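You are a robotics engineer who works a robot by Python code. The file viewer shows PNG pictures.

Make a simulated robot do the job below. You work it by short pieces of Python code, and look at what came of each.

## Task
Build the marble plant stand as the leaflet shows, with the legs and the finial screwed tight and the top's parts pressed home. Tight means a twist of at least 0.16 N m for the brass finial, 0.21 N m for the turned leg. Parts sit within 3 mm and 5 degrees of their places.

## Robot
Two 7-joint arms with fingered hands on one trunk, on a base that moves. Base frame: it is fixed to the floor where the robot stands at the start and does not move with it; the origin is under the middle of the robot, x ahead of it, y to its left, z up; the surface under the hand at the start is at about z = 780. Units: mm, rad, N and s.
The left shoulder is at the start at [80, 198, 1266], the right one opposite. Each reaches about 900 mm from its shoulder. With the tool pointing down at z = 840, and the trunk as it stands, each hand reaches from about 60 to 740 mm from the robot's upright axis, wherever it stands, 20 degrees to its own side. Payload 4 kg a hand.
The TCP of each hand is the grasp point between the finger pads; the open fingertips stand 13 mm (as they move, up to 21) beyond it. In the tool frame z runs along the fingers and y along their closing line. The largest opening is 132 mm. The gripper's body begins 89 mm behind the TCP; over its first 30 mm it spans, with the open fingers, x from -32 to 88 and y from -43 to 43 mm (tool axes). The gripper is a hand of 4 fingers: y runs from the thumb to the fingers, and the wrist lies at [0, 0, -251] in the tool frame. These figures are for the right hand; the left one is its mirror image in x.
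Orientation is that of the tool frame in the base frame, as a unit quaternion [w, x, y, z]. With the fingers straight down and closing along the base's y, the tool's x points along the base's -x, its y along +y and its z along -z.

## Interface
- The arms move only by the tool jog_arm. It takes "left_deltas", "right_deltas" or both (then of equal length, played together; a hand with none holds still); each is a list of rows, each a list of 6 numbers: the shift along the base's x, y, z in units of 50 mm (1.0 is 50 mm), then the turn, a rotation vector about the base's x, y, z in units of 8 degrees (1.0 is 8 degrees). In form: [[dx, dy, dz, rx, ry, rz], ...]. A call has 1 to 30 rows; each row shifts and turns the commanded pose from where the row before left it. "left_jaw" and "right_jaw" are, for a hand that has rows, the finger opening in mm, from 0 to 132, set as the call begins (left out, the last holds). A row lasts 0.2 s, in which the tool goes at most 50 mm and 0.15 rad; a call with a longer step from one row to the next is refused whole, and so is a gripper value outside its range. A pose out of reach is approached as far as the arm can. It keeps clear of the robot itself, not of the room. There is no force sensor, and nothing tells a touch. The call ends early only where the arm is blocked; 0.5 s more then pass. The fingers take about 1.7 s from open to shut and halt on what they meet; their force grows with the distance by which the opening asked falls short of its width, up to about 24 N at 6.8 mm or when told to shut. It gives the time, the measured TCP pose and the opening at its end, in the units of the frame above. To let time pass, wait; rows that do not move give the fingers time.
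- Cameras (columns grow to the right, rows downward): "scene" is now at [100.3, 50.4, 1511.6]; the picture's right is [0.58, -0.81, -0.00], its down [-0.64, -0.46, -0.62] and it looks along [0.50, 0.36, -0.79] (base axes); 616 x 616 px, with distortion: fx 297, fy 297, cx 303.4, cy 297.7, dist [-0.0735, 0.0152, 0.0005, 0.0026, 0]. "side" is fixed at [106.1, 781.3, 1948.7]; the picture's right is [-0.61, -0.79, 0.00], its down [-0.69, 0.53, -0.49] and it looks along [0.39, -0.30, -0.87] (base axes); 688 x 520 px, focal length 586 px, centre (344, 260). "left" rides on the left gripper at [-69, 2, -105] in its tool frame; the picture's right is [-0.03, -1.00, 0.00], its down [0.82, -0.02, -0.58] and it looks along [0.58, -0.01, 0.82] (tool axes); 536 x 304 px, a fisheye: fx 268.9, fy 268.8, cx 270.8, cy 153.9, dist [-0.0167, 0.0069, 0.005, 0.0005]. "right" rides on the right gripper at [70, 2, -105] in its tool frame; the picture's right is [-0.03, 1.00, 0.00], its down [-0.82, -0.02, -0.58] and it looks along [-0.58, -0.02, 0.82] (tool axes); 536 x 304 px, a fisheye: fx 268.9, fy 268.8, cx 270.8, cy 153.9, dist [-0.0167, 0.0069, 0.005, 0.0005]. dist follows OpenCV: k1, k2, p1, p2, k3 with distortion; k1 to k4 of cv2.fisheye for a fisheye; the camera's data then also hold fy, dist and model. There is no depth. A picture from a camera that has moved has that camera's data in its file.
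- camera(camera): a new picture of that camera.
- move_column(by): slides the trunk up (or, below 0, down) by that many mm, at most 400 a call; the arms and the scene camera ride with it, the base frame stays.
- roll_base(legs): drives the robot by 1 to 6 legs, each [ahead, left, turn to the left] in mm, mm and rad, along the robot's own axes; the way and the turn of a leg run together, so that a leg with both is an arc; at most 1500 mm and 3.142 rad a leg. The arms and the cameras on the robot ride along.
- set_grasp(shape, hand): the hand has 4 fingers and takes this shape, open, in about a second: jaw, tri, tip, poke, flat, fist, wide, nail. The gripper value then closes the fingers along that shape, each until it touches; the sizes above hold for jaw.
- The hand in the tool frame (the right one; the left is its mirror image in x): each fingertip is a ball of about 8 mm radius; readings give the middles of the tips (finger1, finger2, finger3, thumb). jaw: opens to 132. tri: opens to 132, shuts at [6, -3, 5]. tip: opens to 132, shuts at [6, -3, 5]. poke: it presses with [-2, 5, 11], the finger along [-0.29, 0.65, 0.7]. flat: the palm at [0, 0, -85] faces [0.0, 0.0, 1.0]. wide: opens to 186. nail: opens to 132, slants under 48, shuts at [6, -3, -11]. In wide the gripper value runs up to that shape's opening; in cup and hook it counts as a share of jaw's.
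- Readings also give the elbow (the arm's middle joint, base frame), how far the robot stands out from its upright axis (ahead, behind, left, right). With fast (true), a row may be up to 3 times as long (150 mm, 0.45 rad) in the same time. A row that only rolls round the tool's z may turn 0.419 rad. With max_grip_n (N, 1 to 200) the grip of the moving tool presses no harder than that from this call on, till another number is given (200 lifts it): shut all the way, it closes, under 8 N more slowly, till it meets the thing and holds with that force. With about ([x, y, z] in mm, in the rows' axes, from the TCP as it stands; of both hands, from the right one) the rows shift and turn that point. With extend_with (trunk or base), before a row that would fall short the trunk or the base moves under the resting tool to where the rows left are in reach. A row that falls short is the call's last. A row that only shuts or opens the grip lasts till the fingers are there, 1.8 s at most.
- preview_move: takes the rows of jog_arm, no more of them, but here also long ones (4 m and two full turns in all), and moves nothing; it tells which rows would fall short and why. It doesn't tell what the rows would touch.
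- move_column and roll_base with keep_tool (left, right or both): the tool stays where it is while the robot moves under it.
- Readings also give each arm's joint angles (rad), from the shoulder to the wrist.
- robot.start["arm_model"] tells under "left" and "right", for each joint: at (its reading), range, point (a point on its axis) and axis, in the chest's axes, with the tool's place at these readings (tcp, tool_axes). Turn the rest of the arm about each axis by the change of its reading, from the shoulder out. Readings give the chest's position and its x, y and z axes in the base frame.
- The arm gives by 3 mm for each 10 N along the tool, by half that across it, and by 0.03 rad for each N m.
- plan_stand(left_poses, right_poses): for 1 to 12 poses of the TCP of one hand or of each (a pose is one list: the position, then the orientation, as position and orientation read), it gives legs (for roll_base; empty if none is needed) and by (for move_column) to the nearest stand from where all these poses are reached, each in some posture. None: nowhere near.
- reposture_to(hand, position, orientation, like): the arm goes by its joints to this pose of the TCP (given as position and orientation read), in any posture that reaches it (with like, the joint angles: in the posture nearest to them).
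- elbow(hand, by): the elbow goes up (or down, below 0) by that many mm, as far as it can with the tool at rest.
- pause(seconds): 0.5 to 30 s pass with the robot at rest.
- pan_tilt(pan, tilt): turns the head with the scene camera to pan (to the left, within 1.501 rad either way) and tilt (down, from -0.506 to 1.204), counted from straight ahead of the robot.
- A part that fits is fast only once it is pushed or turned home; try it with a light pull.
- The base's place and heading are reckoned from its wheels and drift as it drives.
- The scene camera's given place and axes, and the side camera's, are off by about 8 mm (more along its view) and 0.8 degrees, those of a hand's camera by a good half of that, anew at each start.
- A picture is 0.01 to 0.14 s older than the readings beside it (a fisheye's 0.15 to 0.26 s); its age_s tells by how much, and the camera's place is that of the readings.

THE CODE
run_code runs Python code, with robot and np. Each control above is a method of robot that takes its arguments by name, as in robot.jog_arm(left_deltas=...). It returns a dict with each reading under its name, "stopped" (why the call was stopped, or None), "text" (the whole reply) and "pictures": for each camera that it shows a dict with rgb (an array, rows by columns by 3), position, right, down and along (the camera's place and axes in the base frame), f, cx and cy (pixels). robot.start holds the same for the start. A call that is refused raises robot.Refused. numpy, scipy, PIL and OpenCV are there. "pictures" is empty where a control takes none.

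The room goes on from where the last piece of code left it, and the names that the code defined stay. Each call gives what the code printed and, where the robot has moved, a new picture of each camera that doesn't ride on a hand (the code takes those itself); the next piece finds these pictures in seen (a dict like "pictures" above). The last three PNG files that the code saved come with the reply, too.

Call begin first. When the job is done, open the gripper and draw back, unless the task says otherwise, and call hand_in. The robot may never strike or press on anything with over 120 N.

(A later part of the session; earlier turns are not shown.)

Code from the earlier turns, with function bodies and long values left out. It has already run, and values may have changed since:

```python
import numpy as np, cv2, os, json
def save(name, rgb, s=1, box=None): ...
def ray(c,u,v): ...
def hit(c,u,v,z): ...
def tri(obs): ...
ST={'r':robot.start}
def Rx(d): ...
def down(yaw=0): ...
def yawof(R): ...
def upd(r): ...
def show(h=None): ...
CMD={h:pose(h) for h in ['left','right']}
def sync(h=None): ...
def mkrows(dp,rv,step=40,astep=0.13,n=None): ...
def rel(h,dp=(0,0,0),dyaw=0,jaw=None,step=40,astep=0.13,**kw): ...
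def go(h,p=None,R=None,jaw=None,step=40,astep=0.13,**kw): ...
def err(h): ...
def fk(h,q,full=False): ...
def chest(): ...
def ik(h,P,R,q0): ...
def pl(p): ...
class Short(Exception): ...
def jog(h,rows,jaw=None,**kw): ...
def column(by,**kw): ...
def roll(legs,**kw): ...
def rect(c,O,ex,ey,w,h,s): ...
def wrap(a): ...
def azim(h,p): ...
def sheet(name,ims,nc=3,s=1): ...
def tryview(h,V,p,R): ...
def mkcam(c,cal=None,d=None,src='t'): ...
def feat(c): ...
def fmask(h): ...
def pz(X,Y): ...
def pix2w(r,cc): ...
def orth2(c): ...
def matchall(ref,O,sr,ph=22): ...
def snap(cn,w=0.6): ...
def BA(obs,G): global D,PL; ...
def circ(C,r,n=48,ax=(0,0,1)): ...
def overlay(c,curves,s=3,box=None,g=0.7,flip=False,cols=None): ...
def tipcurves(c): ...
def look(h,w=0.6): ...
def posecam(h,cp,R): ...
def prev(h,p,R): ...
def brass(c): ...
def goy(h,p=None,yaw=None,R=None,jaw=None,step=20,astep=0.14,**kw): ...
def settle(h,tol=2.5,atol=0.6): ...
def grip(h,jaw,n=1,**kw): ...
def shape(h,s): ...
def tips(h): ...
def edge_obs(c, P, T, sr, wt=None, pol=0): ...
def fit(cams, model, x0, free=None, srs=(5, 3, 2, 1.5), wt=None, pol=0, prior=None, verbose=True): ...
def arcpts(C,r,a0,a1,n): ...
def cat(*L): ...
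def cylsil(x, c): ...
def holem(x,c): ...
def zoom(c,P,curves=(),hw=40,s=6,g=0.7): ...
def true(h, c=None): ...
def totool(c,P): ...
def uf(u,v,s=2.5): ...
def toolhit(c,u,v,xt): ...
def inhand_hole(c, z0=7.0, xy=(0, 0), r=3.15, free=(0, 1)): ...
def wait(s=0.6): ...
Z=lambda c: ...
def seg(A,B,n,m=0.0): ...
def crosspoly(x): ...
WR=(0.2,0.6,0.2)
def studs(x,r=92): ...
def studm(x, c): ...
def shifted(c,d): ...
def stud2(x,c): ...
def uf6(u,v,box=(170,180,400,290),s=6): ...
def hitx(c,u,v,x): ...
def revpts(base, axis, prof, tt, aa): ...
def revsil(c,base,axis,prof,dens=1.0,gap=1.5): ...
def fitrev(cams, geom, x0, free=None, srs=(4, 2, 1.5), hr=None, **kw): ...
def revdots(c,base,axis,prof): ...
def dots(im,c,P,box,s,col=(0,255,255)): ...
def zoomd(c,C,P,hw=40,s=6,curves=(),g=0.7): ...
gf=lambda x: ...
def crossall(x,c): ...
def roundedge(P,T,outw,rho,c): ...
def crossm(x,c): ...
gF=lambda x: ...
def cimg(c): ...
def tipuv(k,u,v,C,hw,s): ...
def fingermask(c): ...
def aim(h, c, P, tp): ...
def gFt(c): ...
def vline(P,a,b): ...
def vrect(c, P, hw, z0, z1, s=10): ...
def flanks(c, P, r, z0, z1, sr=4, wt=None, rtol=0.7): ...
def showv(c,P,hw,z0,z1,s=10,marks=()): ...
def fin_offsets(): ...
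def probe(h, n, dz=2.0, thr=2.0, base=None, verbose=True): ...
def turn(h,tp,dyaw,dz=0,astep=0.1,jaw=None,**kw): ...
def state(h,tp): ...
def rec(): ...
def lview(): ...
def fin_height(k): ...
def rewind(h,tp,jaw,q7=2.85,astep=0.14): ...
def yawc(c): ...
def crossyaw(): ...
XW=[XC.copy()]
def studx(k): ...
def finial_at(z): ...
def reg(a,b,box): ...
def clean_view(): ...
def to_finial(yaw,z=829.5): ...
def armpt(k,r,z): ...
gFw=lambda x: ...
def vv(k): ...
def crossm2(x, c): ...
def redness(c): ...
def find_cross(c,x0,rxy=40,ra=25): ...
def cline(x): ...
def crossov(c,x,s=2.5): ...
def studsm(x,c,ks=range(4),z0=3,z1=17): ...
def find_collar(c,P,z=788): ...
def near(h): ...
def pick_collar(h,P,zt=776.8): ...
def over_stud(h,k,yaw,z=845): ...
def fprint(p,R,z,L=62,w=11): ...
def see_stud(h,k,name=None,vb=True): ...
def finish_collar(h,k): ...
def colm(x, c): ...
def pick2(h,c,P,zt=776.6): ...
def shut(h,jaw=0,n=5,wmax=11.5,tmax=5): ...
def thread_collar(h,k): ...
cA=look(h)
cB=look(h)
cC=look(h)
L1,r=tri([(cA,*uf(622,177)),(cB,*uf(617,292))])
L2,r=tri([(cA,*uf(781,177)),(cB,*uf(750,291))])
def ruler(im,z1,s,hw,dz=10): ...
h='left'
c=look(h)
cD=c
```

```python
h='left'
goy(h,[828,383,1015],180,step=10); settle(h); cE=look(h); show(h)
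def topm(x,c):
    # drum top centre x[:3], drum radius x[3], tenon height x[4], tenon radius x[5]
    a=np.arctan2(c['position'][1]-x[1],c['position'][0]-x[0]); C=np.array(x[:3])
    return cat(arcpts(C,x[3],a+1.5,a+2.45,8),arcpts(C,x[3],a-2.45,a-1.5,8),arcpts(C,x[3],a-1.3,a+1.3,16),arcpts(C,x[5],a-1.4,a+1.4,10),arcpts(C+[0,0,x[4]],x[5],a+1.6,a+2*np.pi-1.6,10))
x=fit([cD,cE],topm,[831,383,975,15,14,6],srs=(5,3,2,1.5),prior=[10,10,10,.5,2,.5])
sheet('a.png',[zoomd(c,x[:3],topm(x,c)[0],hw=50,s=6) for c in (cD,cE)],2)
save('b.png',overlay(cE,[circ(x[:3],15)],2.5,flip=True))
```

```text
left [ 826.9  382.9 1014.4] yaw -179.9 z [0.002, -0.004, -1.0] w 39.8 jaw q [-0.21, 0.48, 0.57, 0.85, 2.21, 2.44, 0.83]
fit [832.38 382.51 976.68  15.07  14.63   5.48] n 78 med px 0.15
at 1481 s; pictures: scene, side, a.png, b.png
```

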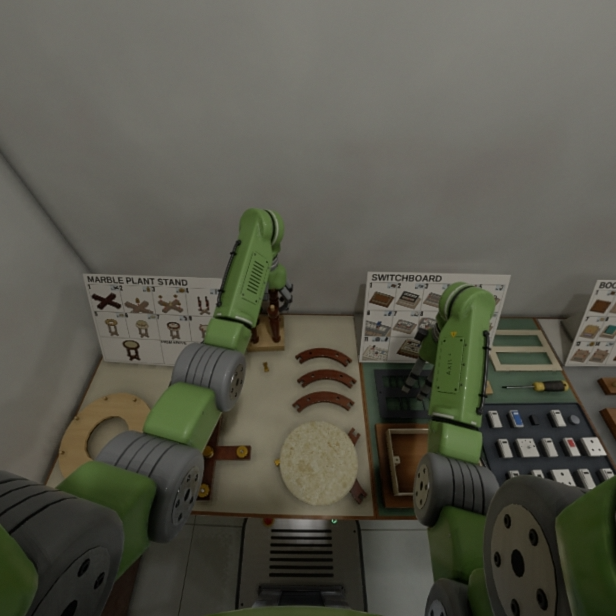

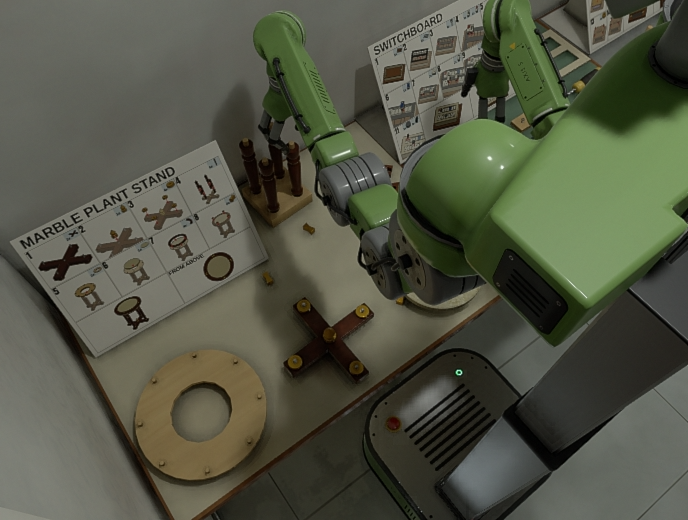

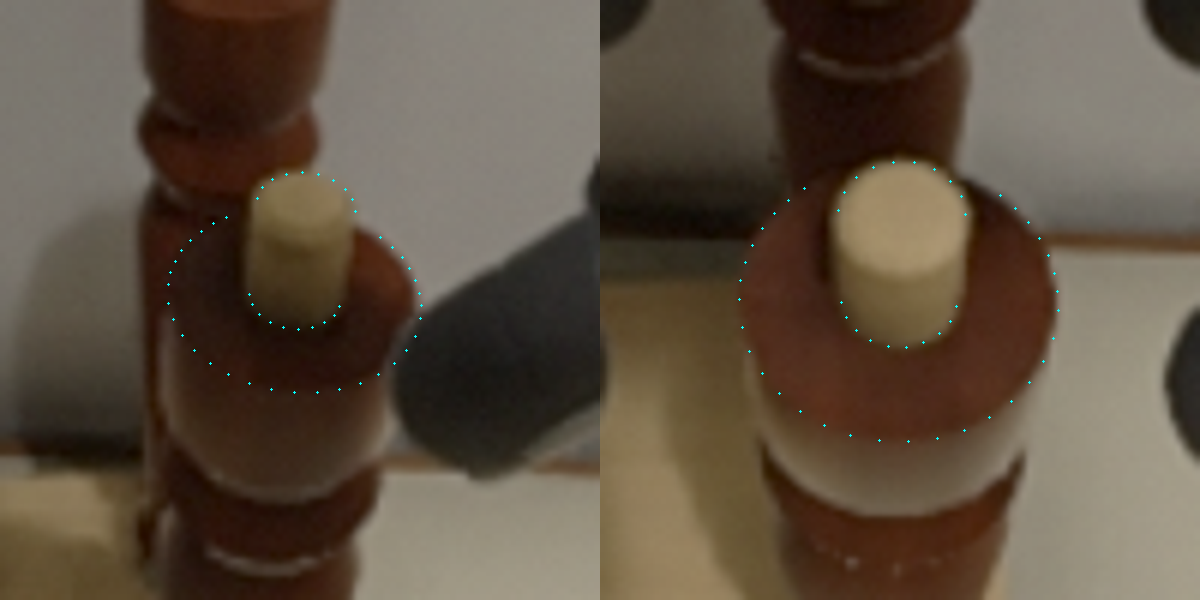

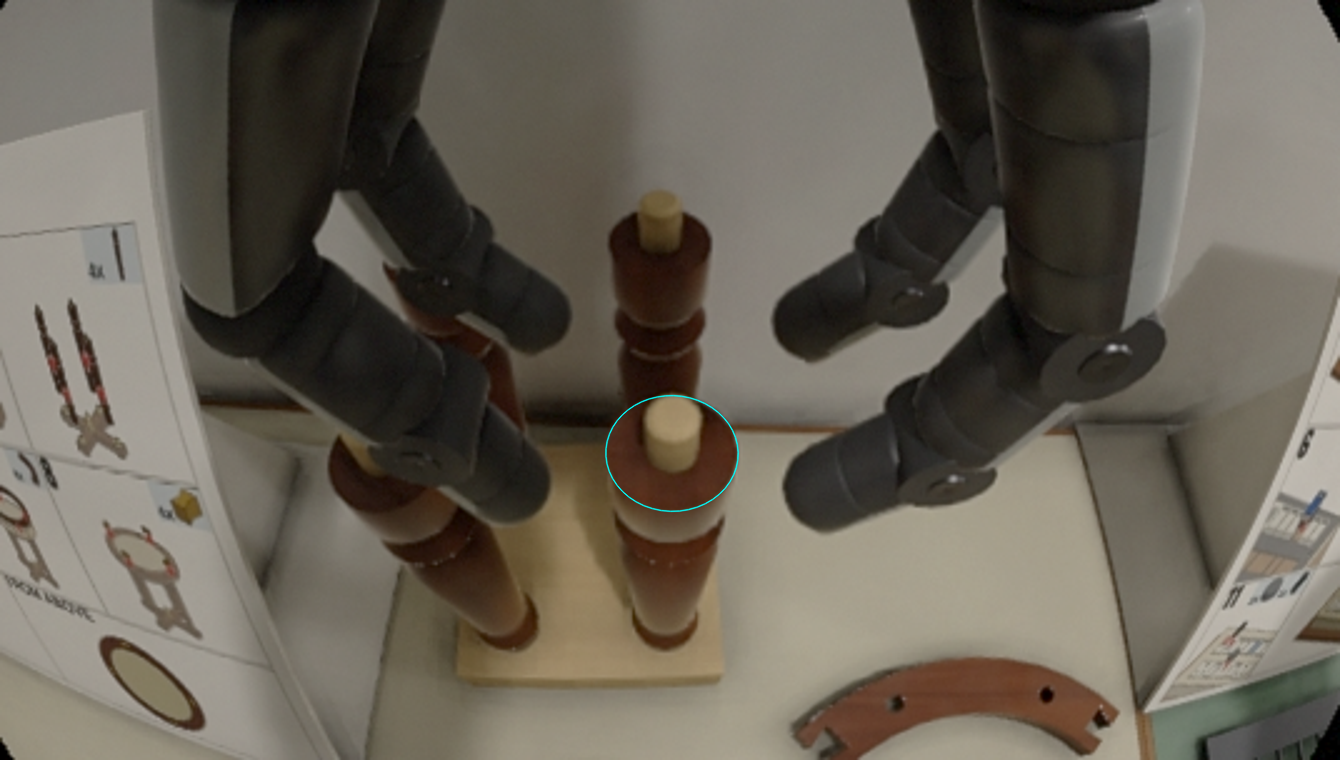

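```python
def tplane(c,u,v,xt):
    o=totool(c,c['position']); d=ray(c,u,v)@c['kR']; return (o+d*(xt-o[0])/d[0]).round(1)
for uv in ((950,485),(1105,360),(420,460),(820,490)): print(tplane(cE,*uf(*uv),-28))
for uv in ((1165,340),(1205,40),(155,60),(185,300)): print(tplane(cE,*uf(*uv),-22))
h='left'; LT=x[:3].copy(); TOP=[15.0,14.6,5.6]
def find_top(c,P,free=(0,1),vb=False):
    return fit([c],topm,[*P,*TOP],free=list(free),srs=(5,3,2,1.5),verbose=vb)[:3]
d=aim(h,cE,LT,[0,0,0]); rel(h,[d[0]-0.5,d[1]+0.3,-17],jaw=30,step=5); c=look(h); P=find_top(c,LT); print(P,totool(c,P)); i1=overlay(c,[circ(P,15)],1.5,flip=True)
d=aim(h,c,P,[0,0,0]); assert np.linalg.norm(d[:2])<3.5
rel(h,[d[0]*.7,d[1]*.7,971.5-c['kp'][2]],step=5); c=look(h); P=find_top(c,P); print(P,totool(c,P),c['kp']); i2=overlay(c,[circ(P,15)],1.5,flip=True)
sheet('a.png',[i1,i2],2)
```

```text
[-28.   41.6 -12.5]
[-28.   50.5 -43.8]
[-28.  -34.5 -16.6]
[-28.   21.7 -11.3]
[-22.   65.8 -41. ]
[-22.   45.1 -81.4]
[-22.  -46.7 -77.2]
[-22.  -62.4 -44.1]
[833.49 381.79 976.68] [-0.55  0.08 20.46]
[833.51 381.63 976.68] [ 0.54 -0.05 -4.94] [832.97 381.58 971.74]
at 1485 s; pictures: scene, side, a.png
```

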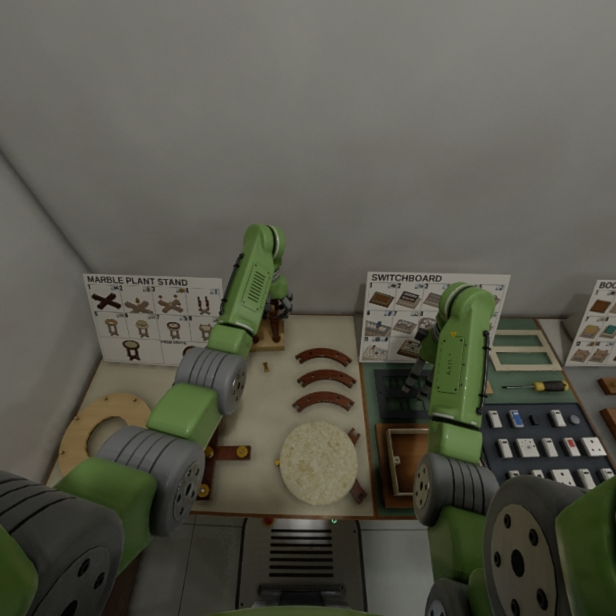

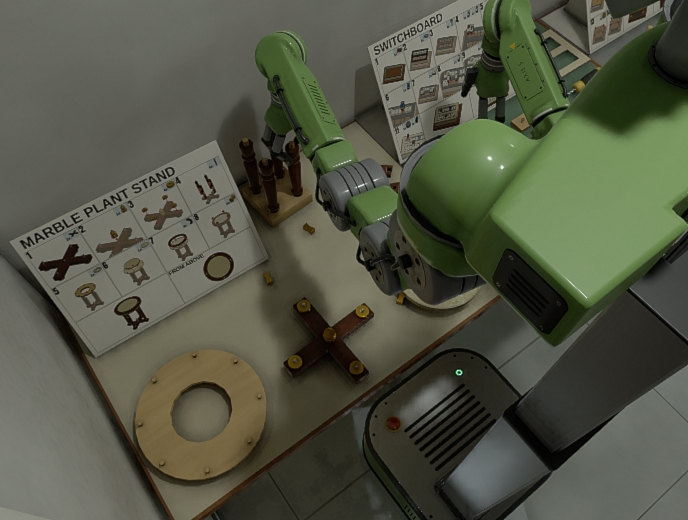

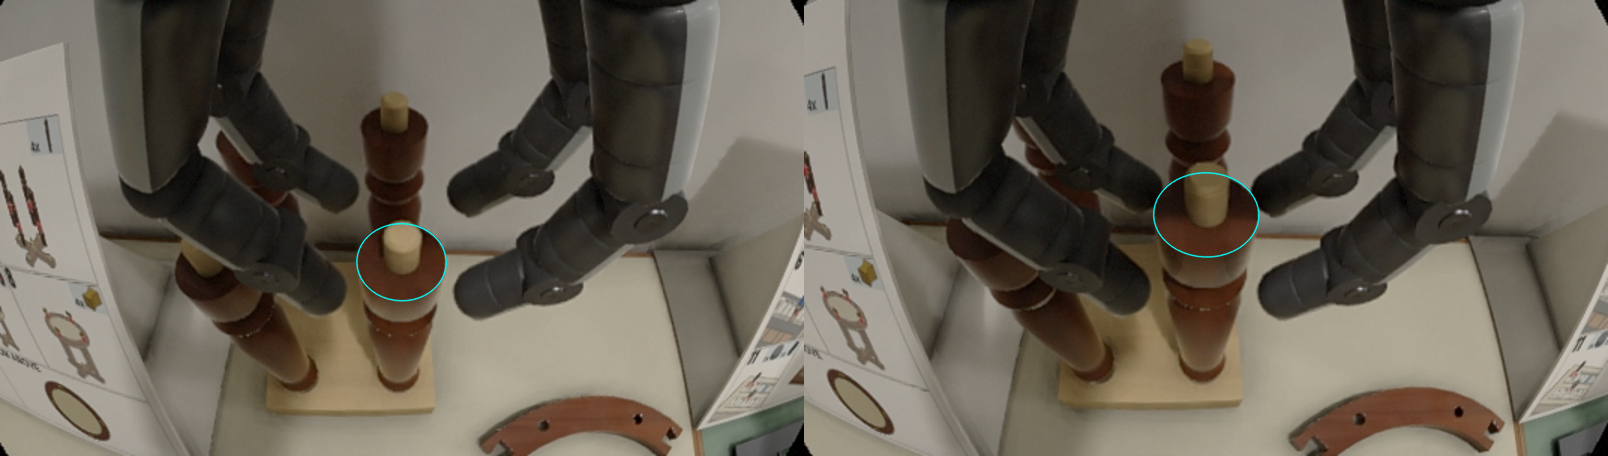

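```python
h='left'
grip(h,0,max_grip_n=10); wait(1.0); print(ST['r'][h+'_width'],tips(h).tolist()); c=look(h); P=find_top(c,P,(0,1,2)); print(totool(c,P)); ims=[overlay(c,[circ(P,15)],1.5,flip=True)]
rel(h,[0,0,12],step=3); c=look(h); ims.append(overlay(c,[],1.5,flip=True)); print(c['kp'],ST['r'][h+'_width'])
rel(h,[0,0,28],step=4); c=look(h); ims.append(overlay(c,[],1.5,flip=True)); print(c['kp'],ST['r'][h+'_width'],chest()[0]); P=find_top(c,c['kp']+[0,0,5],(0,1,2)); print(totool(c,P))
sheet('a.png',ims,2)
```

```text
5.5 [[-17.7, 8.8, 3.1], [17.8, 10.9, 4.0], [18.0, -11.1, 4.1], [-19.4, -5.6, 3.7]]
[ 0.74  0.6  -3.61]
[830.56 382.71 982.82] 5.6
[ 832.36  380.56 1011.26] 5.6 [ 218.9  291.5 1400. ]
[ 1.    0.6  -3.31]
at 1492 s; pictures: scene, side, a.png
```

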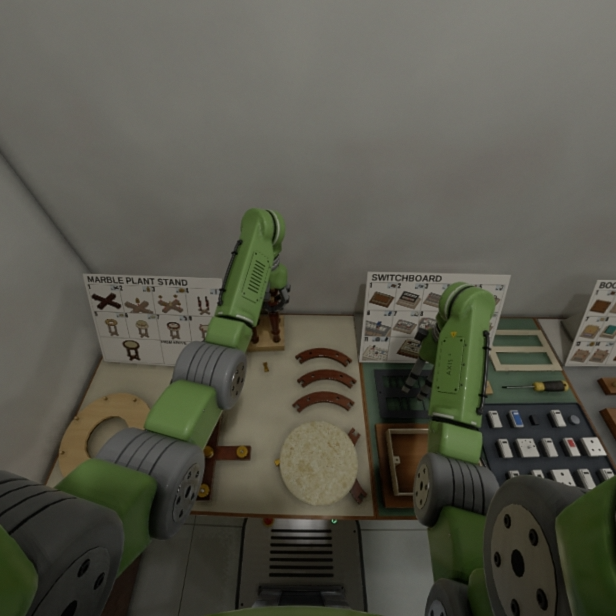

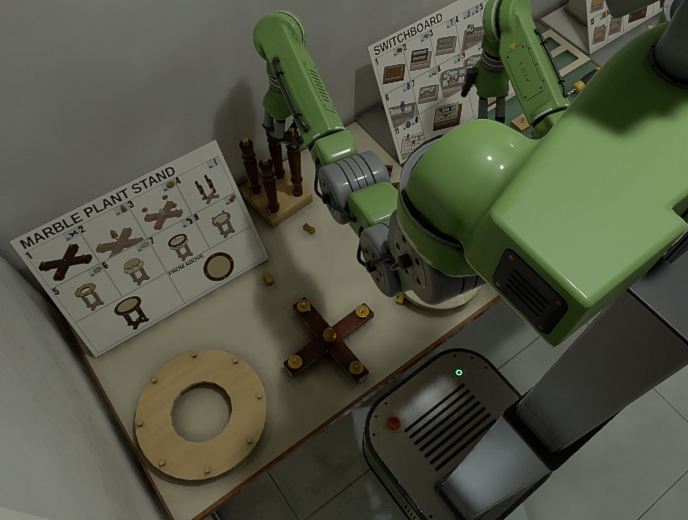

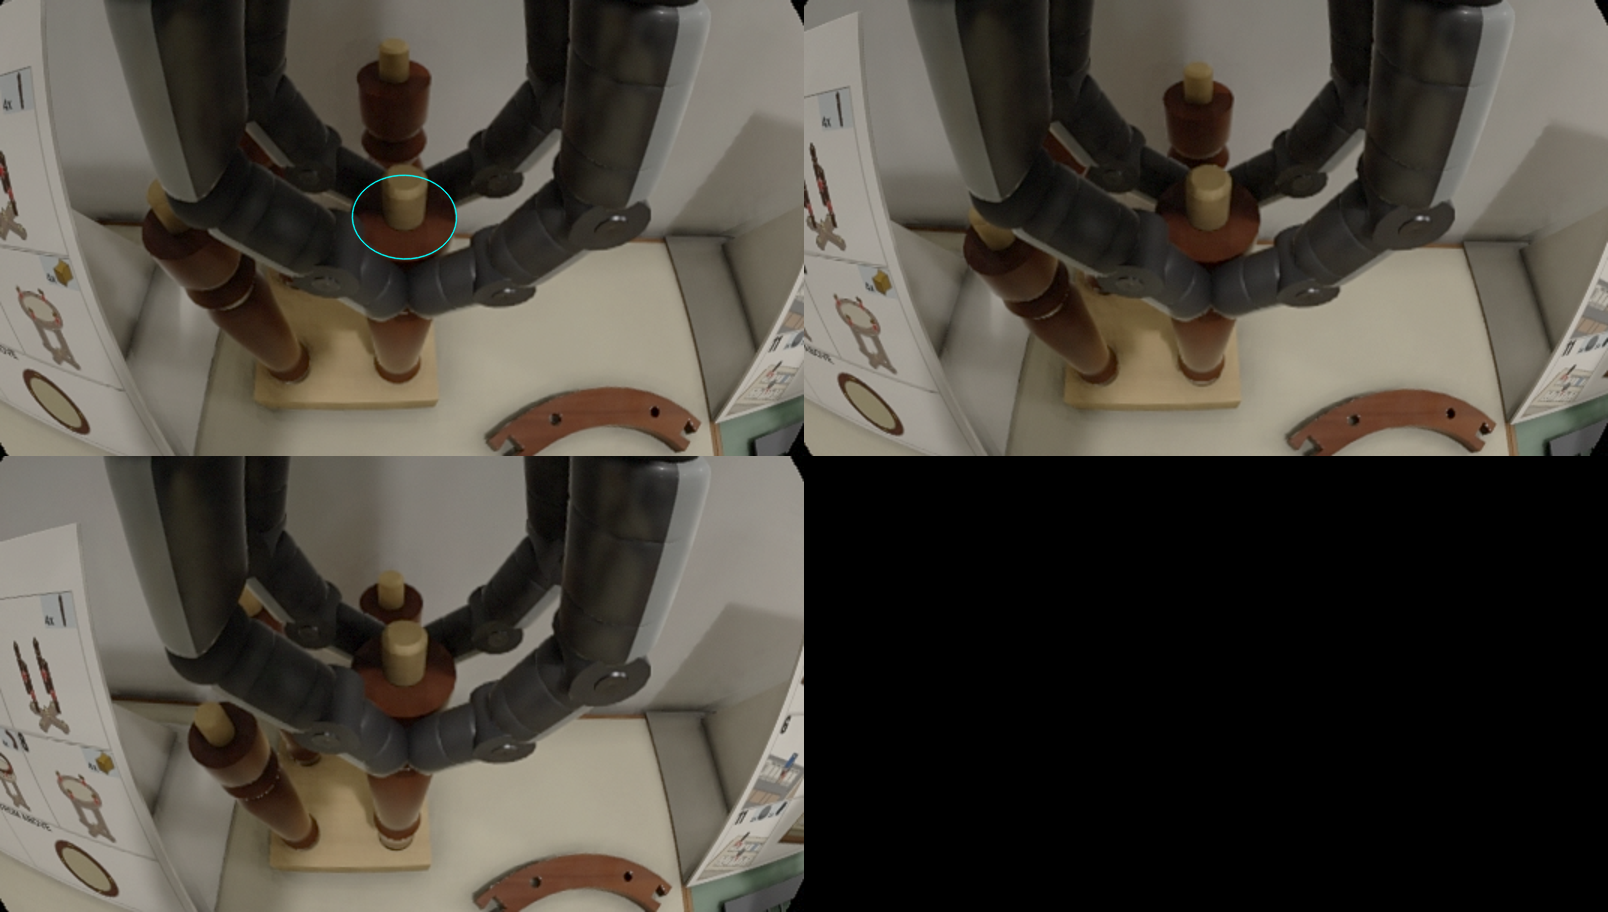

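```python
h='left'
rel(h,[-90,8,5],step=8); column(1430-chest()[0][2]); show(h)
c=look(h); print(totool(c,find_top(c,c['kp']+[0,0,4],(0,1,2))))
roll([[-150,175,0.0]]); show()
c=look(h); print(totool(c,find_top(c,c['kp']+[0,0,4],(0,1,2)))); x=find_cross(c,XW[0]); print(x-XW[0]); XW[0]=x
save('a.png',crossov(c,x))
```

```text
left [ 741.   391.1 1039.6] yaw -179.8 z [-0.002, -0.002, -1.0] w 5.5 jaw q [-0.23, 0.03, 0.96, 1.0, 2.04, 2.65, 0.69]
[ 1.08  0.53 -3.25]
left [ 584.8  571.  1039.5] yaw -179.3 z [-0.002, -0.004, -1.0] w 5.5 jaw q [-0.23, 0.02, 0.97, 1.0, 2.04, 2.65, 0.69]
right [510.1 175.7 998.7] yaw 61.2 z [0.001, -0.002, -1.0] w 132.0 jaw q [0.28, -0.41, 1.2, 1.13, 2.18, 2.46, -0.71]
base [58.6, 467.1, 0.021] chest [61.6, 469.4, 1428.8] t 1498.6 out [588.0, 275.0, 281.0, 386.0]
[-0.62  0.29 -4.95]
fit [528.62 554.94 809.     9.   108.83  16.97  20.  ] n 13 med px 0.16
[39.64 17.3   0.    6.67  0.    0.    0.  ]
at 1499 s; pictures: scene, side, a.png
```

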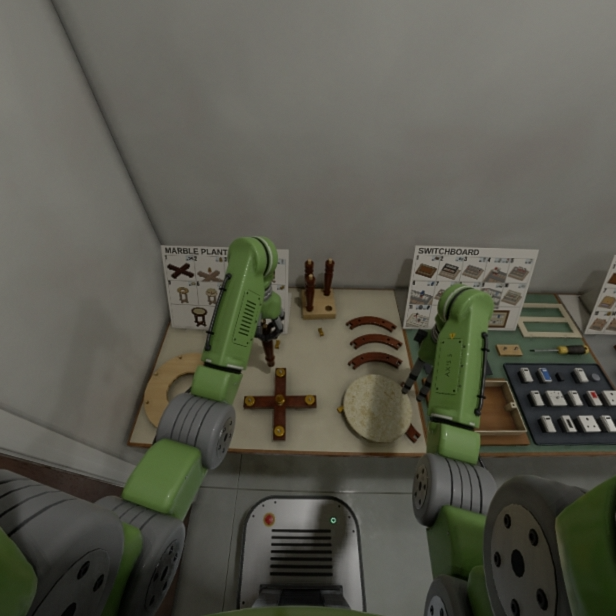

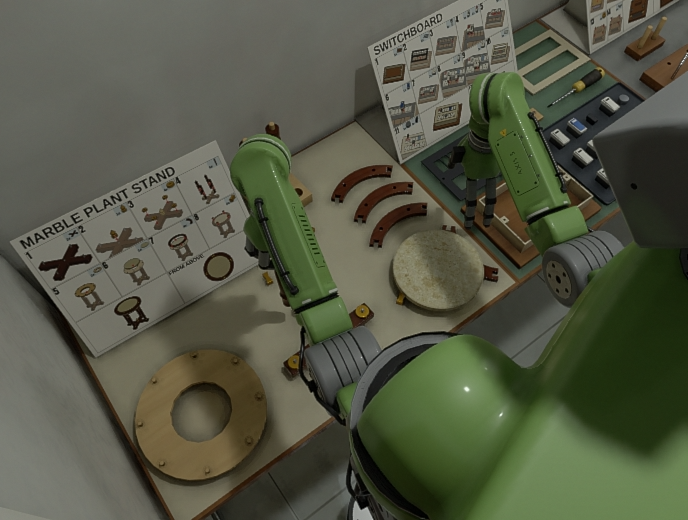

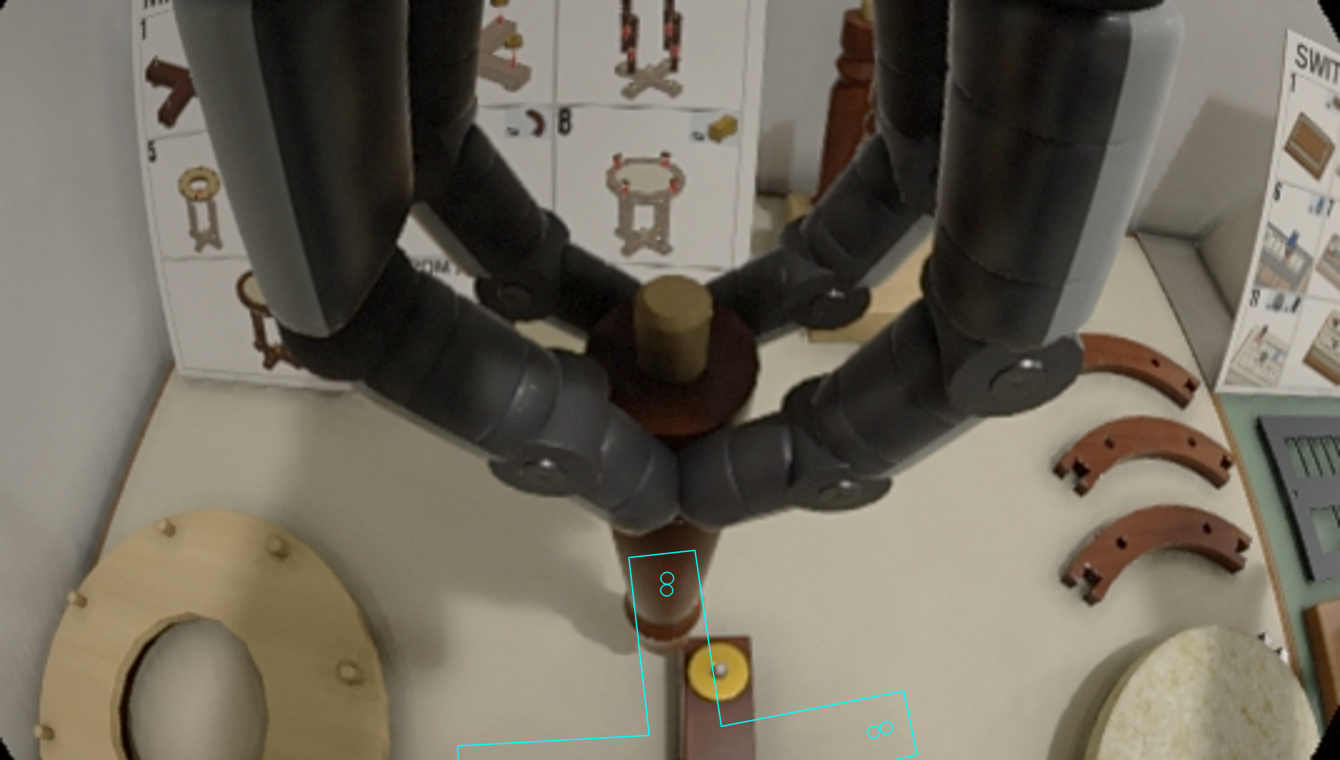

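```python
XW[0]=np.array([489,538,809,2.3,108.83,16.97,20.])
h='left'; S=studs(XW[0],89)[1]
goy(h,[540,640,1040],180,step=8); goy(h,[S[0],S[1],1040],180,step=8)
RV=Rx(15)@down(90); T=posecam('right',[486,430,950],RV); print(T)
goy('right',[500,330,950],90,step=15); prev('right',T,RV)
```

```text
[492.24 522.09 870.2 ]
every row is in reach
right fingertips at the last pose, as now bent (base frame): [[420.0, 505.0, 860.0], [420.0, 540.0, 868.0], [567.0, 539.0, 869.0], [568.0, 504.0, 859.0]]
at 1508 s; pictures: scene, side
```

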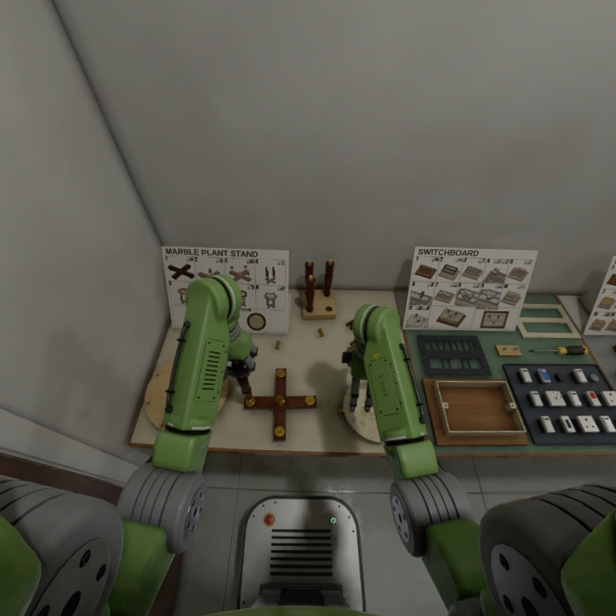

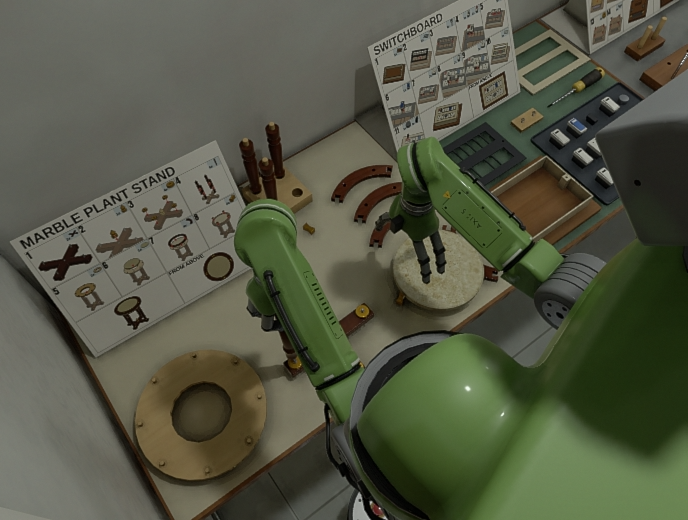

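```python
h='right'
goy(h,[T[0],440,900],R=Rx(8)@down(90),step=12,astep=0.08); goy(h,[T[0],510,872],R=RV,step=8,astep=0.06); settle(h); show()
cr=look('right'); cl=look('left')
x=find_cross(cr,XW[0]); XR=x.copy()
save('a.png',crossov(cr,x)); 
xl=fit([cl],crossm2,x,free=[0,1,3],srs=(4,3,2,1.5),wt=WR); save('b.png',crossov(cl,xl))
S=studs(XR,89)[1]; save('c.png',ruler(showv(cr,S,30,795,900,10),900,10,30))
```

```text
settle right [ 2.06 -1.5   0.5   0.03  0.4   0.05] -> [ 0.86 -1.3  -0.3   0.03 -0.08 -0.01]
left [ 487.4  627.4 1039.4] yaw 179.9 z [-0.004, 0.006, -1.0] w 5.5 jaw q [-0.13, -0.55, 1.35, 1.19, 2.03, 2.65, 0.58]
right [493.1 508.7 871.7] yaw 90.0 z [0.001, 0.259, -0.966] w 132.0 jaw q [-0.44, -0.18, 0.64, 1.16, 2.8, 1.82, -0.11]
base [58.8, 466.9, 0.021] chest [63.7, 467.5, 1433.3] t 1514.4 out [515.0, 275.0, 275.0, 288.0]
fit [487.09 539.56 809.     2.4  108.83  16.97  20.  ] n 68 med px 0.14
fit [486.21 538.14 809.     2.48 108.83  16.97  20.  ] n 54 med px 0.16
at 1516 s; pictures: scene, side, a.png, b.png, c.png
```

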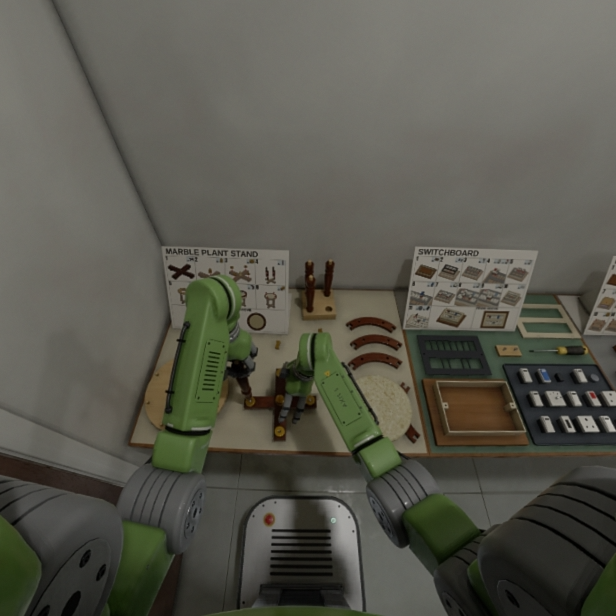

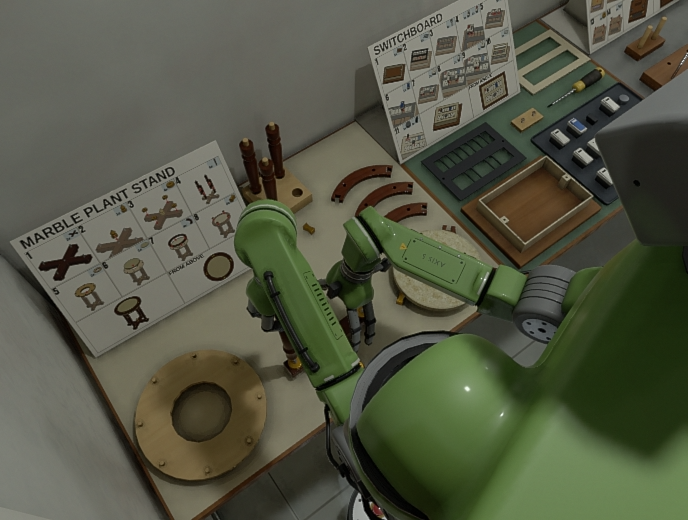

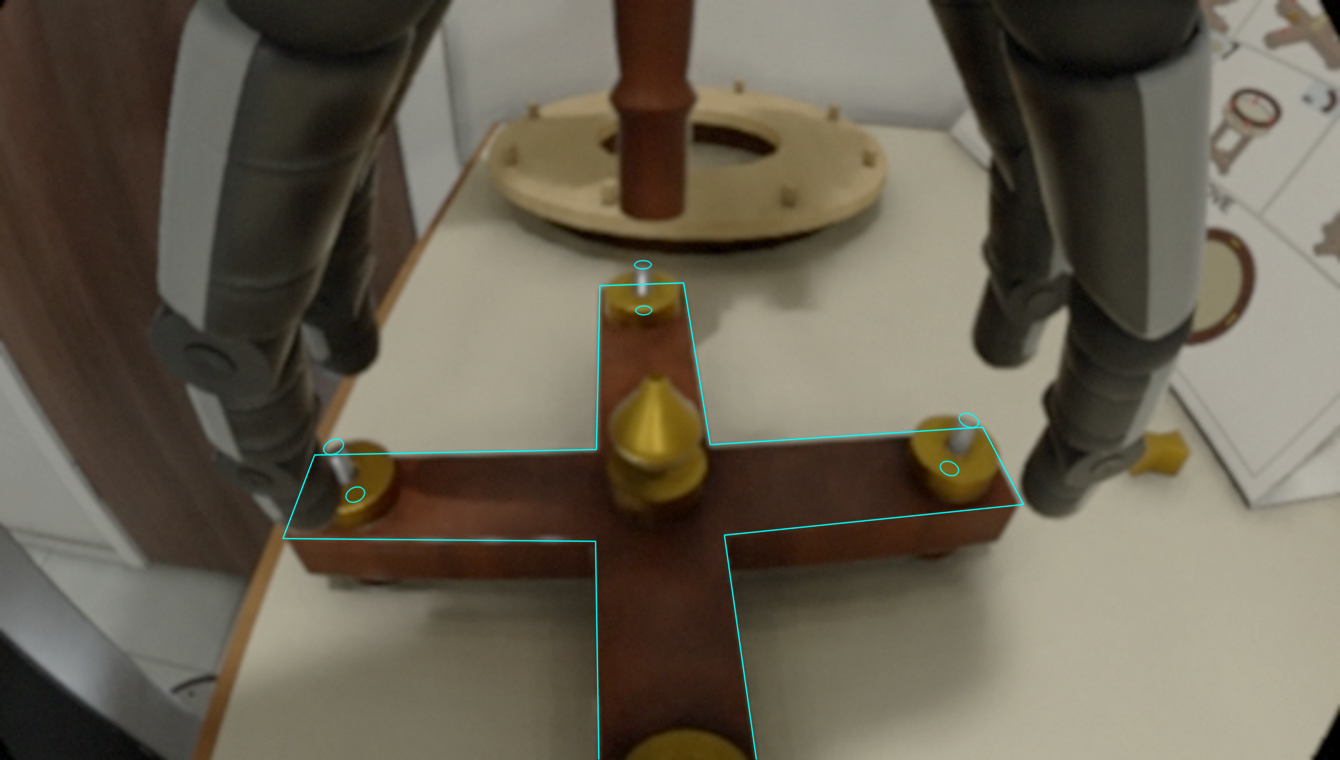

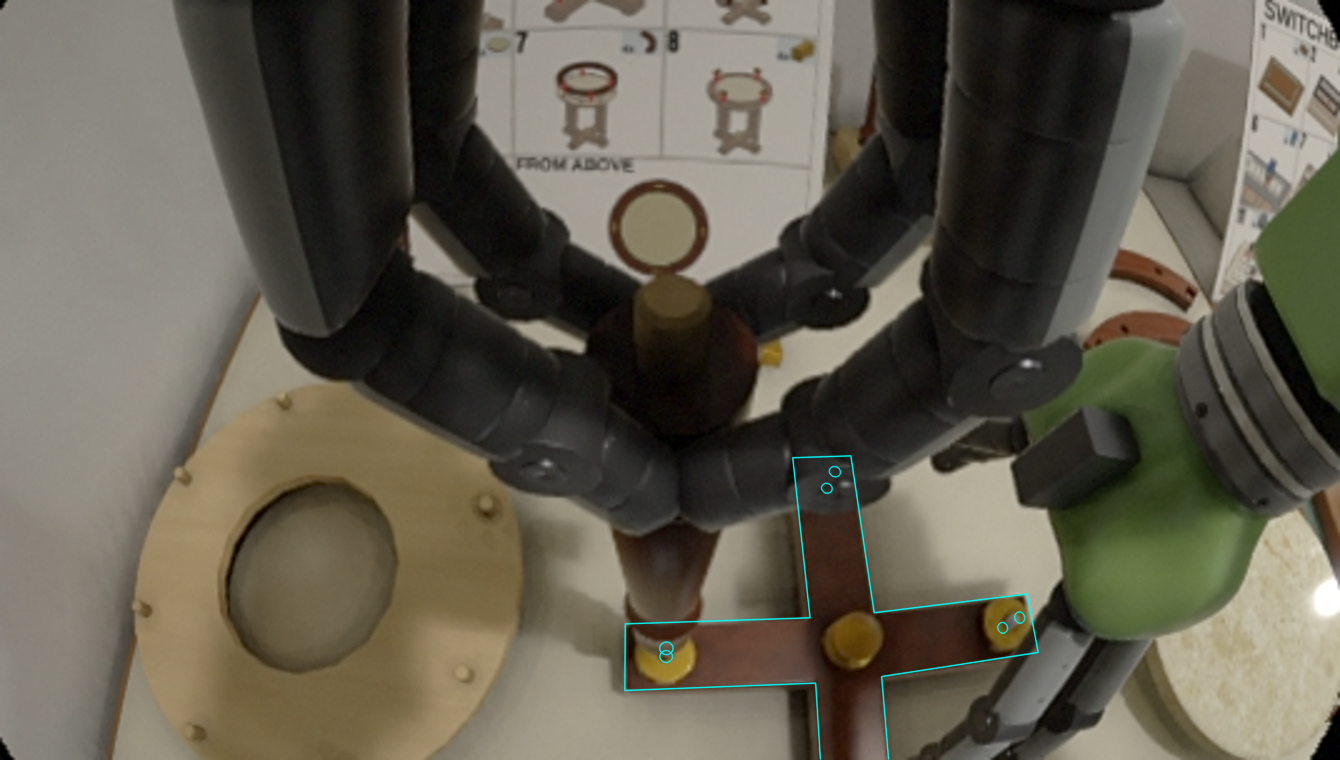

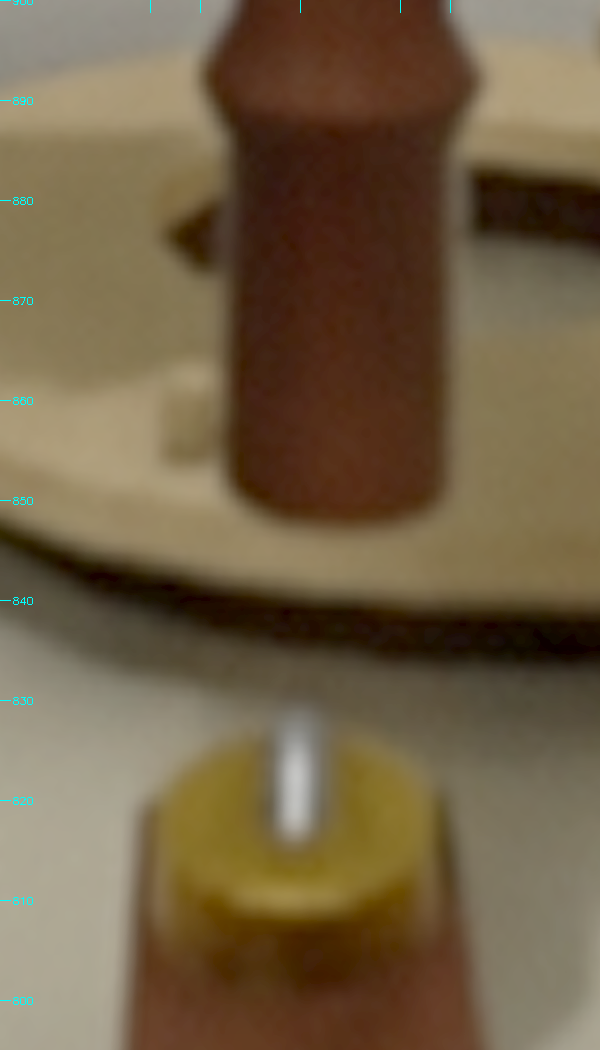

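```python
LEGP=[(0,0),(0,11.3),(34,11.3),(40,14),(47,10.7),(133,15),(144,10.5),(153,15),(162,10.5),(170,15),(190,15),(190,5.6),(204.6,5.6),(204.6,0)]
def leggeom(c,f,t):
    B=c['kp']+c['kR']@np.array(f); Tp=c['kp']+c['kR']@np.array(t); return B,(Tp-B)/np.linalg.norm(Tp-B),LEGP
LTOP=np.array([0.9,0.55,-3.4]); LF=np.array([0,0,186.4])
def own_foot(c,f0):
    y=fitrev([c],lambda x:leggeom(c,[x[0],x[1],f0[2]],LTOP),f0[:2],srs=(3,2,1.5),hr=(0,100),verbose=False)
    return np.array([y[0],y[1],f0[2]])
LF=own_foot(cl,LF); print(LF, leggeom(cl,LF,LTOP)[0])
B,ax,_=leggeom(cl,LF,LTOP)
sheet('b.png',[zoom(cl,B,hw=35,s=9),zoomd(cl,B,revdots(cl,B,ax,LEGP),hw=35,s=9)],2)
def side_meas(cr,S,zb):
    of,rf,e=flanks(cr,S,11.3,zb+3,zb+24,sr=6); os_,rs,_=flanks(cr,S,3.0,S[2]+11,S[2]+17,sr=3,rtol=0.5); oc,rc,_=flanks(cr,S,14,S[2]+5,S[2]+8,sr=3)
    return of,os_,oc,e,(rf,rs,rc)
print(side_meas(cr,S,853))
print(studs(xl,89)[1],studs(XR,89)[1])
```

```text
[ -2.59  -1.08 186.4 ] [483.9  629.32 852.79]
(np.float64(3.7499999999999645), np.float64(0.649999999999987), np.float64(-1.3500000000000059), array([1.  , 0.01, 0.  ]), (np.float64(11.300000000000011), np.float64(2.5), np.float64(14.70000000000002)))
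[482.36 627.06 809.  ] [483.36 628.48 809.  ]
at 1516 s; pictures: b.png
```

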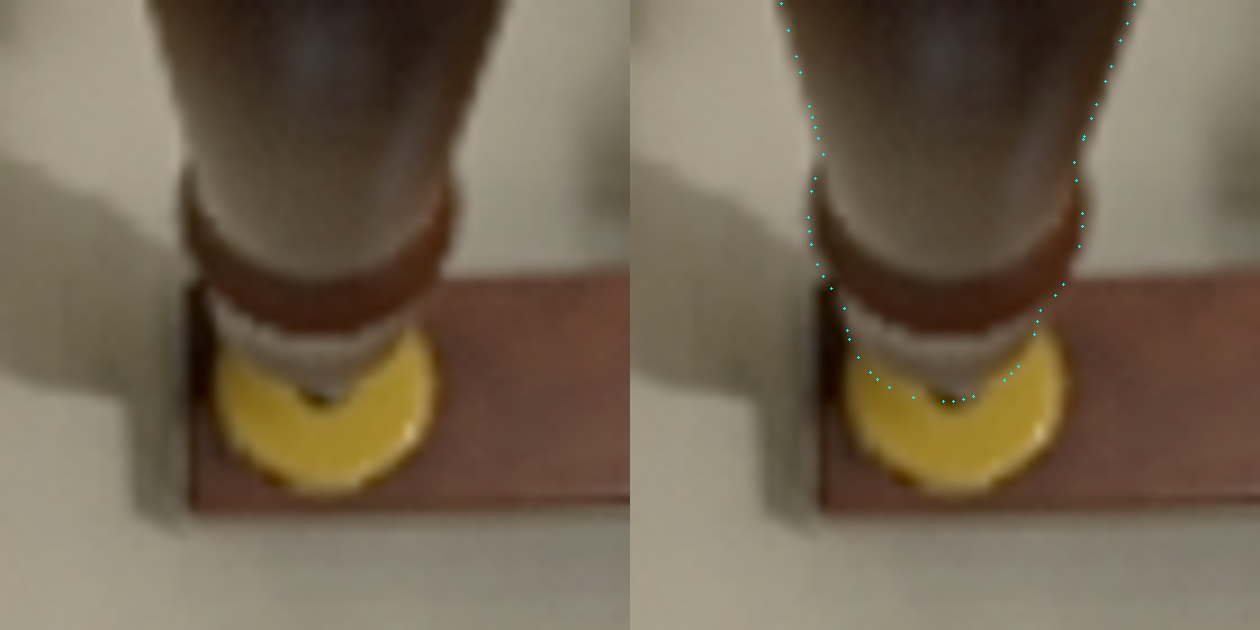

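```python
XW[0]=XR.copy(); LF[0]=-0.6
def leg_meas(k,name=None):
    cl=look('left'); cr=look('right',0.0)
    xr=fit([cr],crossm2,XW[0],free=[0,1,3],srs=(4,3,2,1.5),wt=WR,verbose=False); xl=fit([cl],crossm2,xr,free=[0,1,3],srs=(4,3,2,1.5),wt=WR,verbose=False)
    S=studs(xr,89)[k]; Sl=studs(xl,89)[k]; B=leggeom(cl,LF,LTOP)[0]; zb=B[2]
    of,rf,e=flanks(cr,S,11.3,max(zb+6,834),zb+28,sr=6,rtol=0.3)
    ey=cl['kR'][:,1].copy(); ey[2]=0; oy=(B-Sl)@ey
    d=np.linalg.solve(np.array([e[:2],ey[:2]]),[of,oy]); lag=cl['kp']-CMD['left'][0]
    print('foot-stud',d,'own',(B-Sl)[:2],'r %.1f zb %.1f'%(rf,zb),'lag',lag,'cross',xr[[0,1,3]])
    ims=[ruler(showv(cr,S,25,805,865,8,[(of,11.3,zb+5,zb+25),(0,3,818,828)]),865,8,25),cv2.resize(zoomd(cl,B,revdots(cl,*leggeom(cl,LF,LTOP)),hw=25,s=8,curves=[cline(xl)]),(400,400))]
    ims[1]=np.pad(ims[1],((0,80),(0,0),(0,0))); im=np.hstack(ims)
    if name: save(name,im)
    return d,zb,lag,im
rel('left',[-3.9,-2.0,-20],step=4)
d,zb,lag,im=leg_meas(1,'a.png')
```

```text
foot-stud [-1.1   0.24] own [-1.32  0.24] r 11.3 zb 833.5 lag [ 0.76  0.08 -0.08] cross [486.94 539.57   2.38]
at 1518 s; pictures: scene, side, a.png
```

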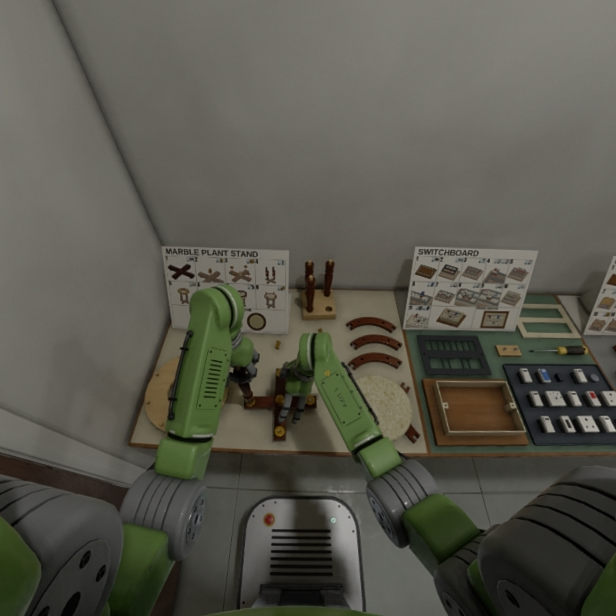

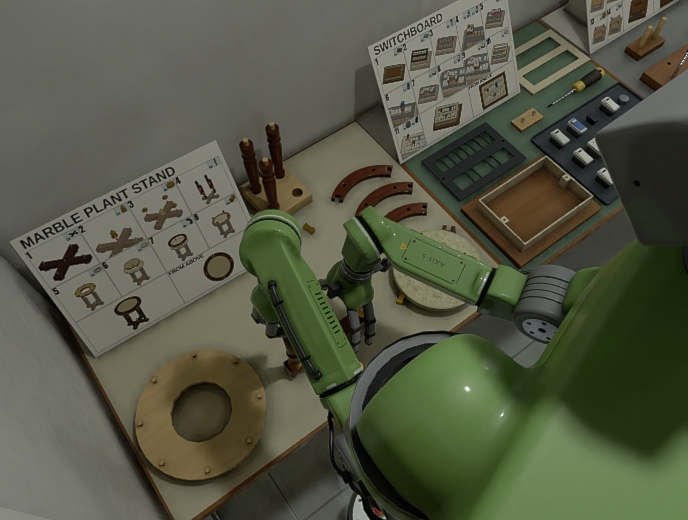

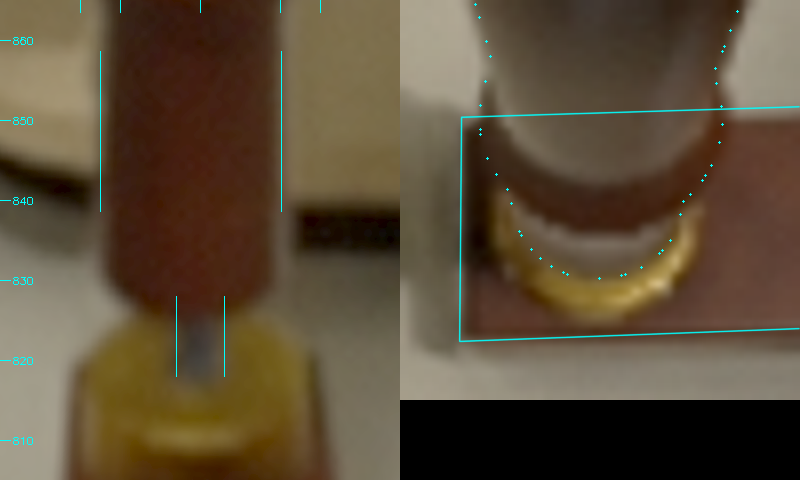

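```python
ims=[]; rel('left',[0.3,0,-3],step=3)
for i in range(6):
    d,zb,lag,im=leg_meas(1); ims.append(im[:,:400])
    if lag[2]>2.0: break
    rel('left',[0,0,-2],step=2)
sheet('a.png',ims,3)
```

```text
foot-stud [0.04 0.82] own [0.04 0.82] r 11.0 zb 829.5 lag [ 1.02  1.44 -1.09] cross [486.98 539.58   2.39]
foot-stud [0.04 1.14] own [-0.27  1.14] r 11.0 zb 828.1 lag [ 1.94  1.68 -0.51] cross [487.05 539.56   2.39]
foot-stud [0.15 0.16] own [-0.11  0.16] r 11.0 zb 825.1 lag [ 1.98  1.02 -1.54] cross [487.03 539.56   2.39]
foot-stud [-0.05  0.18] own [-1.4   0.18] r 11.0 zb 823.8 lag [ 2.67  1.61 -0.79] cross [487.24 540.37   2.06]
foot-stud [-0.16  1.07] own [-1.09  1.07] r 11.0 zb 823.2 lag [1.42 1.45 0.56] cross [487.24 540.03   2.07]
foot-stud [-0.16  0.97] own [-1.15  0.97] r 11.0 zb 823.1 lag [0.98 1.79 2.54] cross [487.21 540.07   2.07]
at 1525 s; pictures: scene, side, a.png
```

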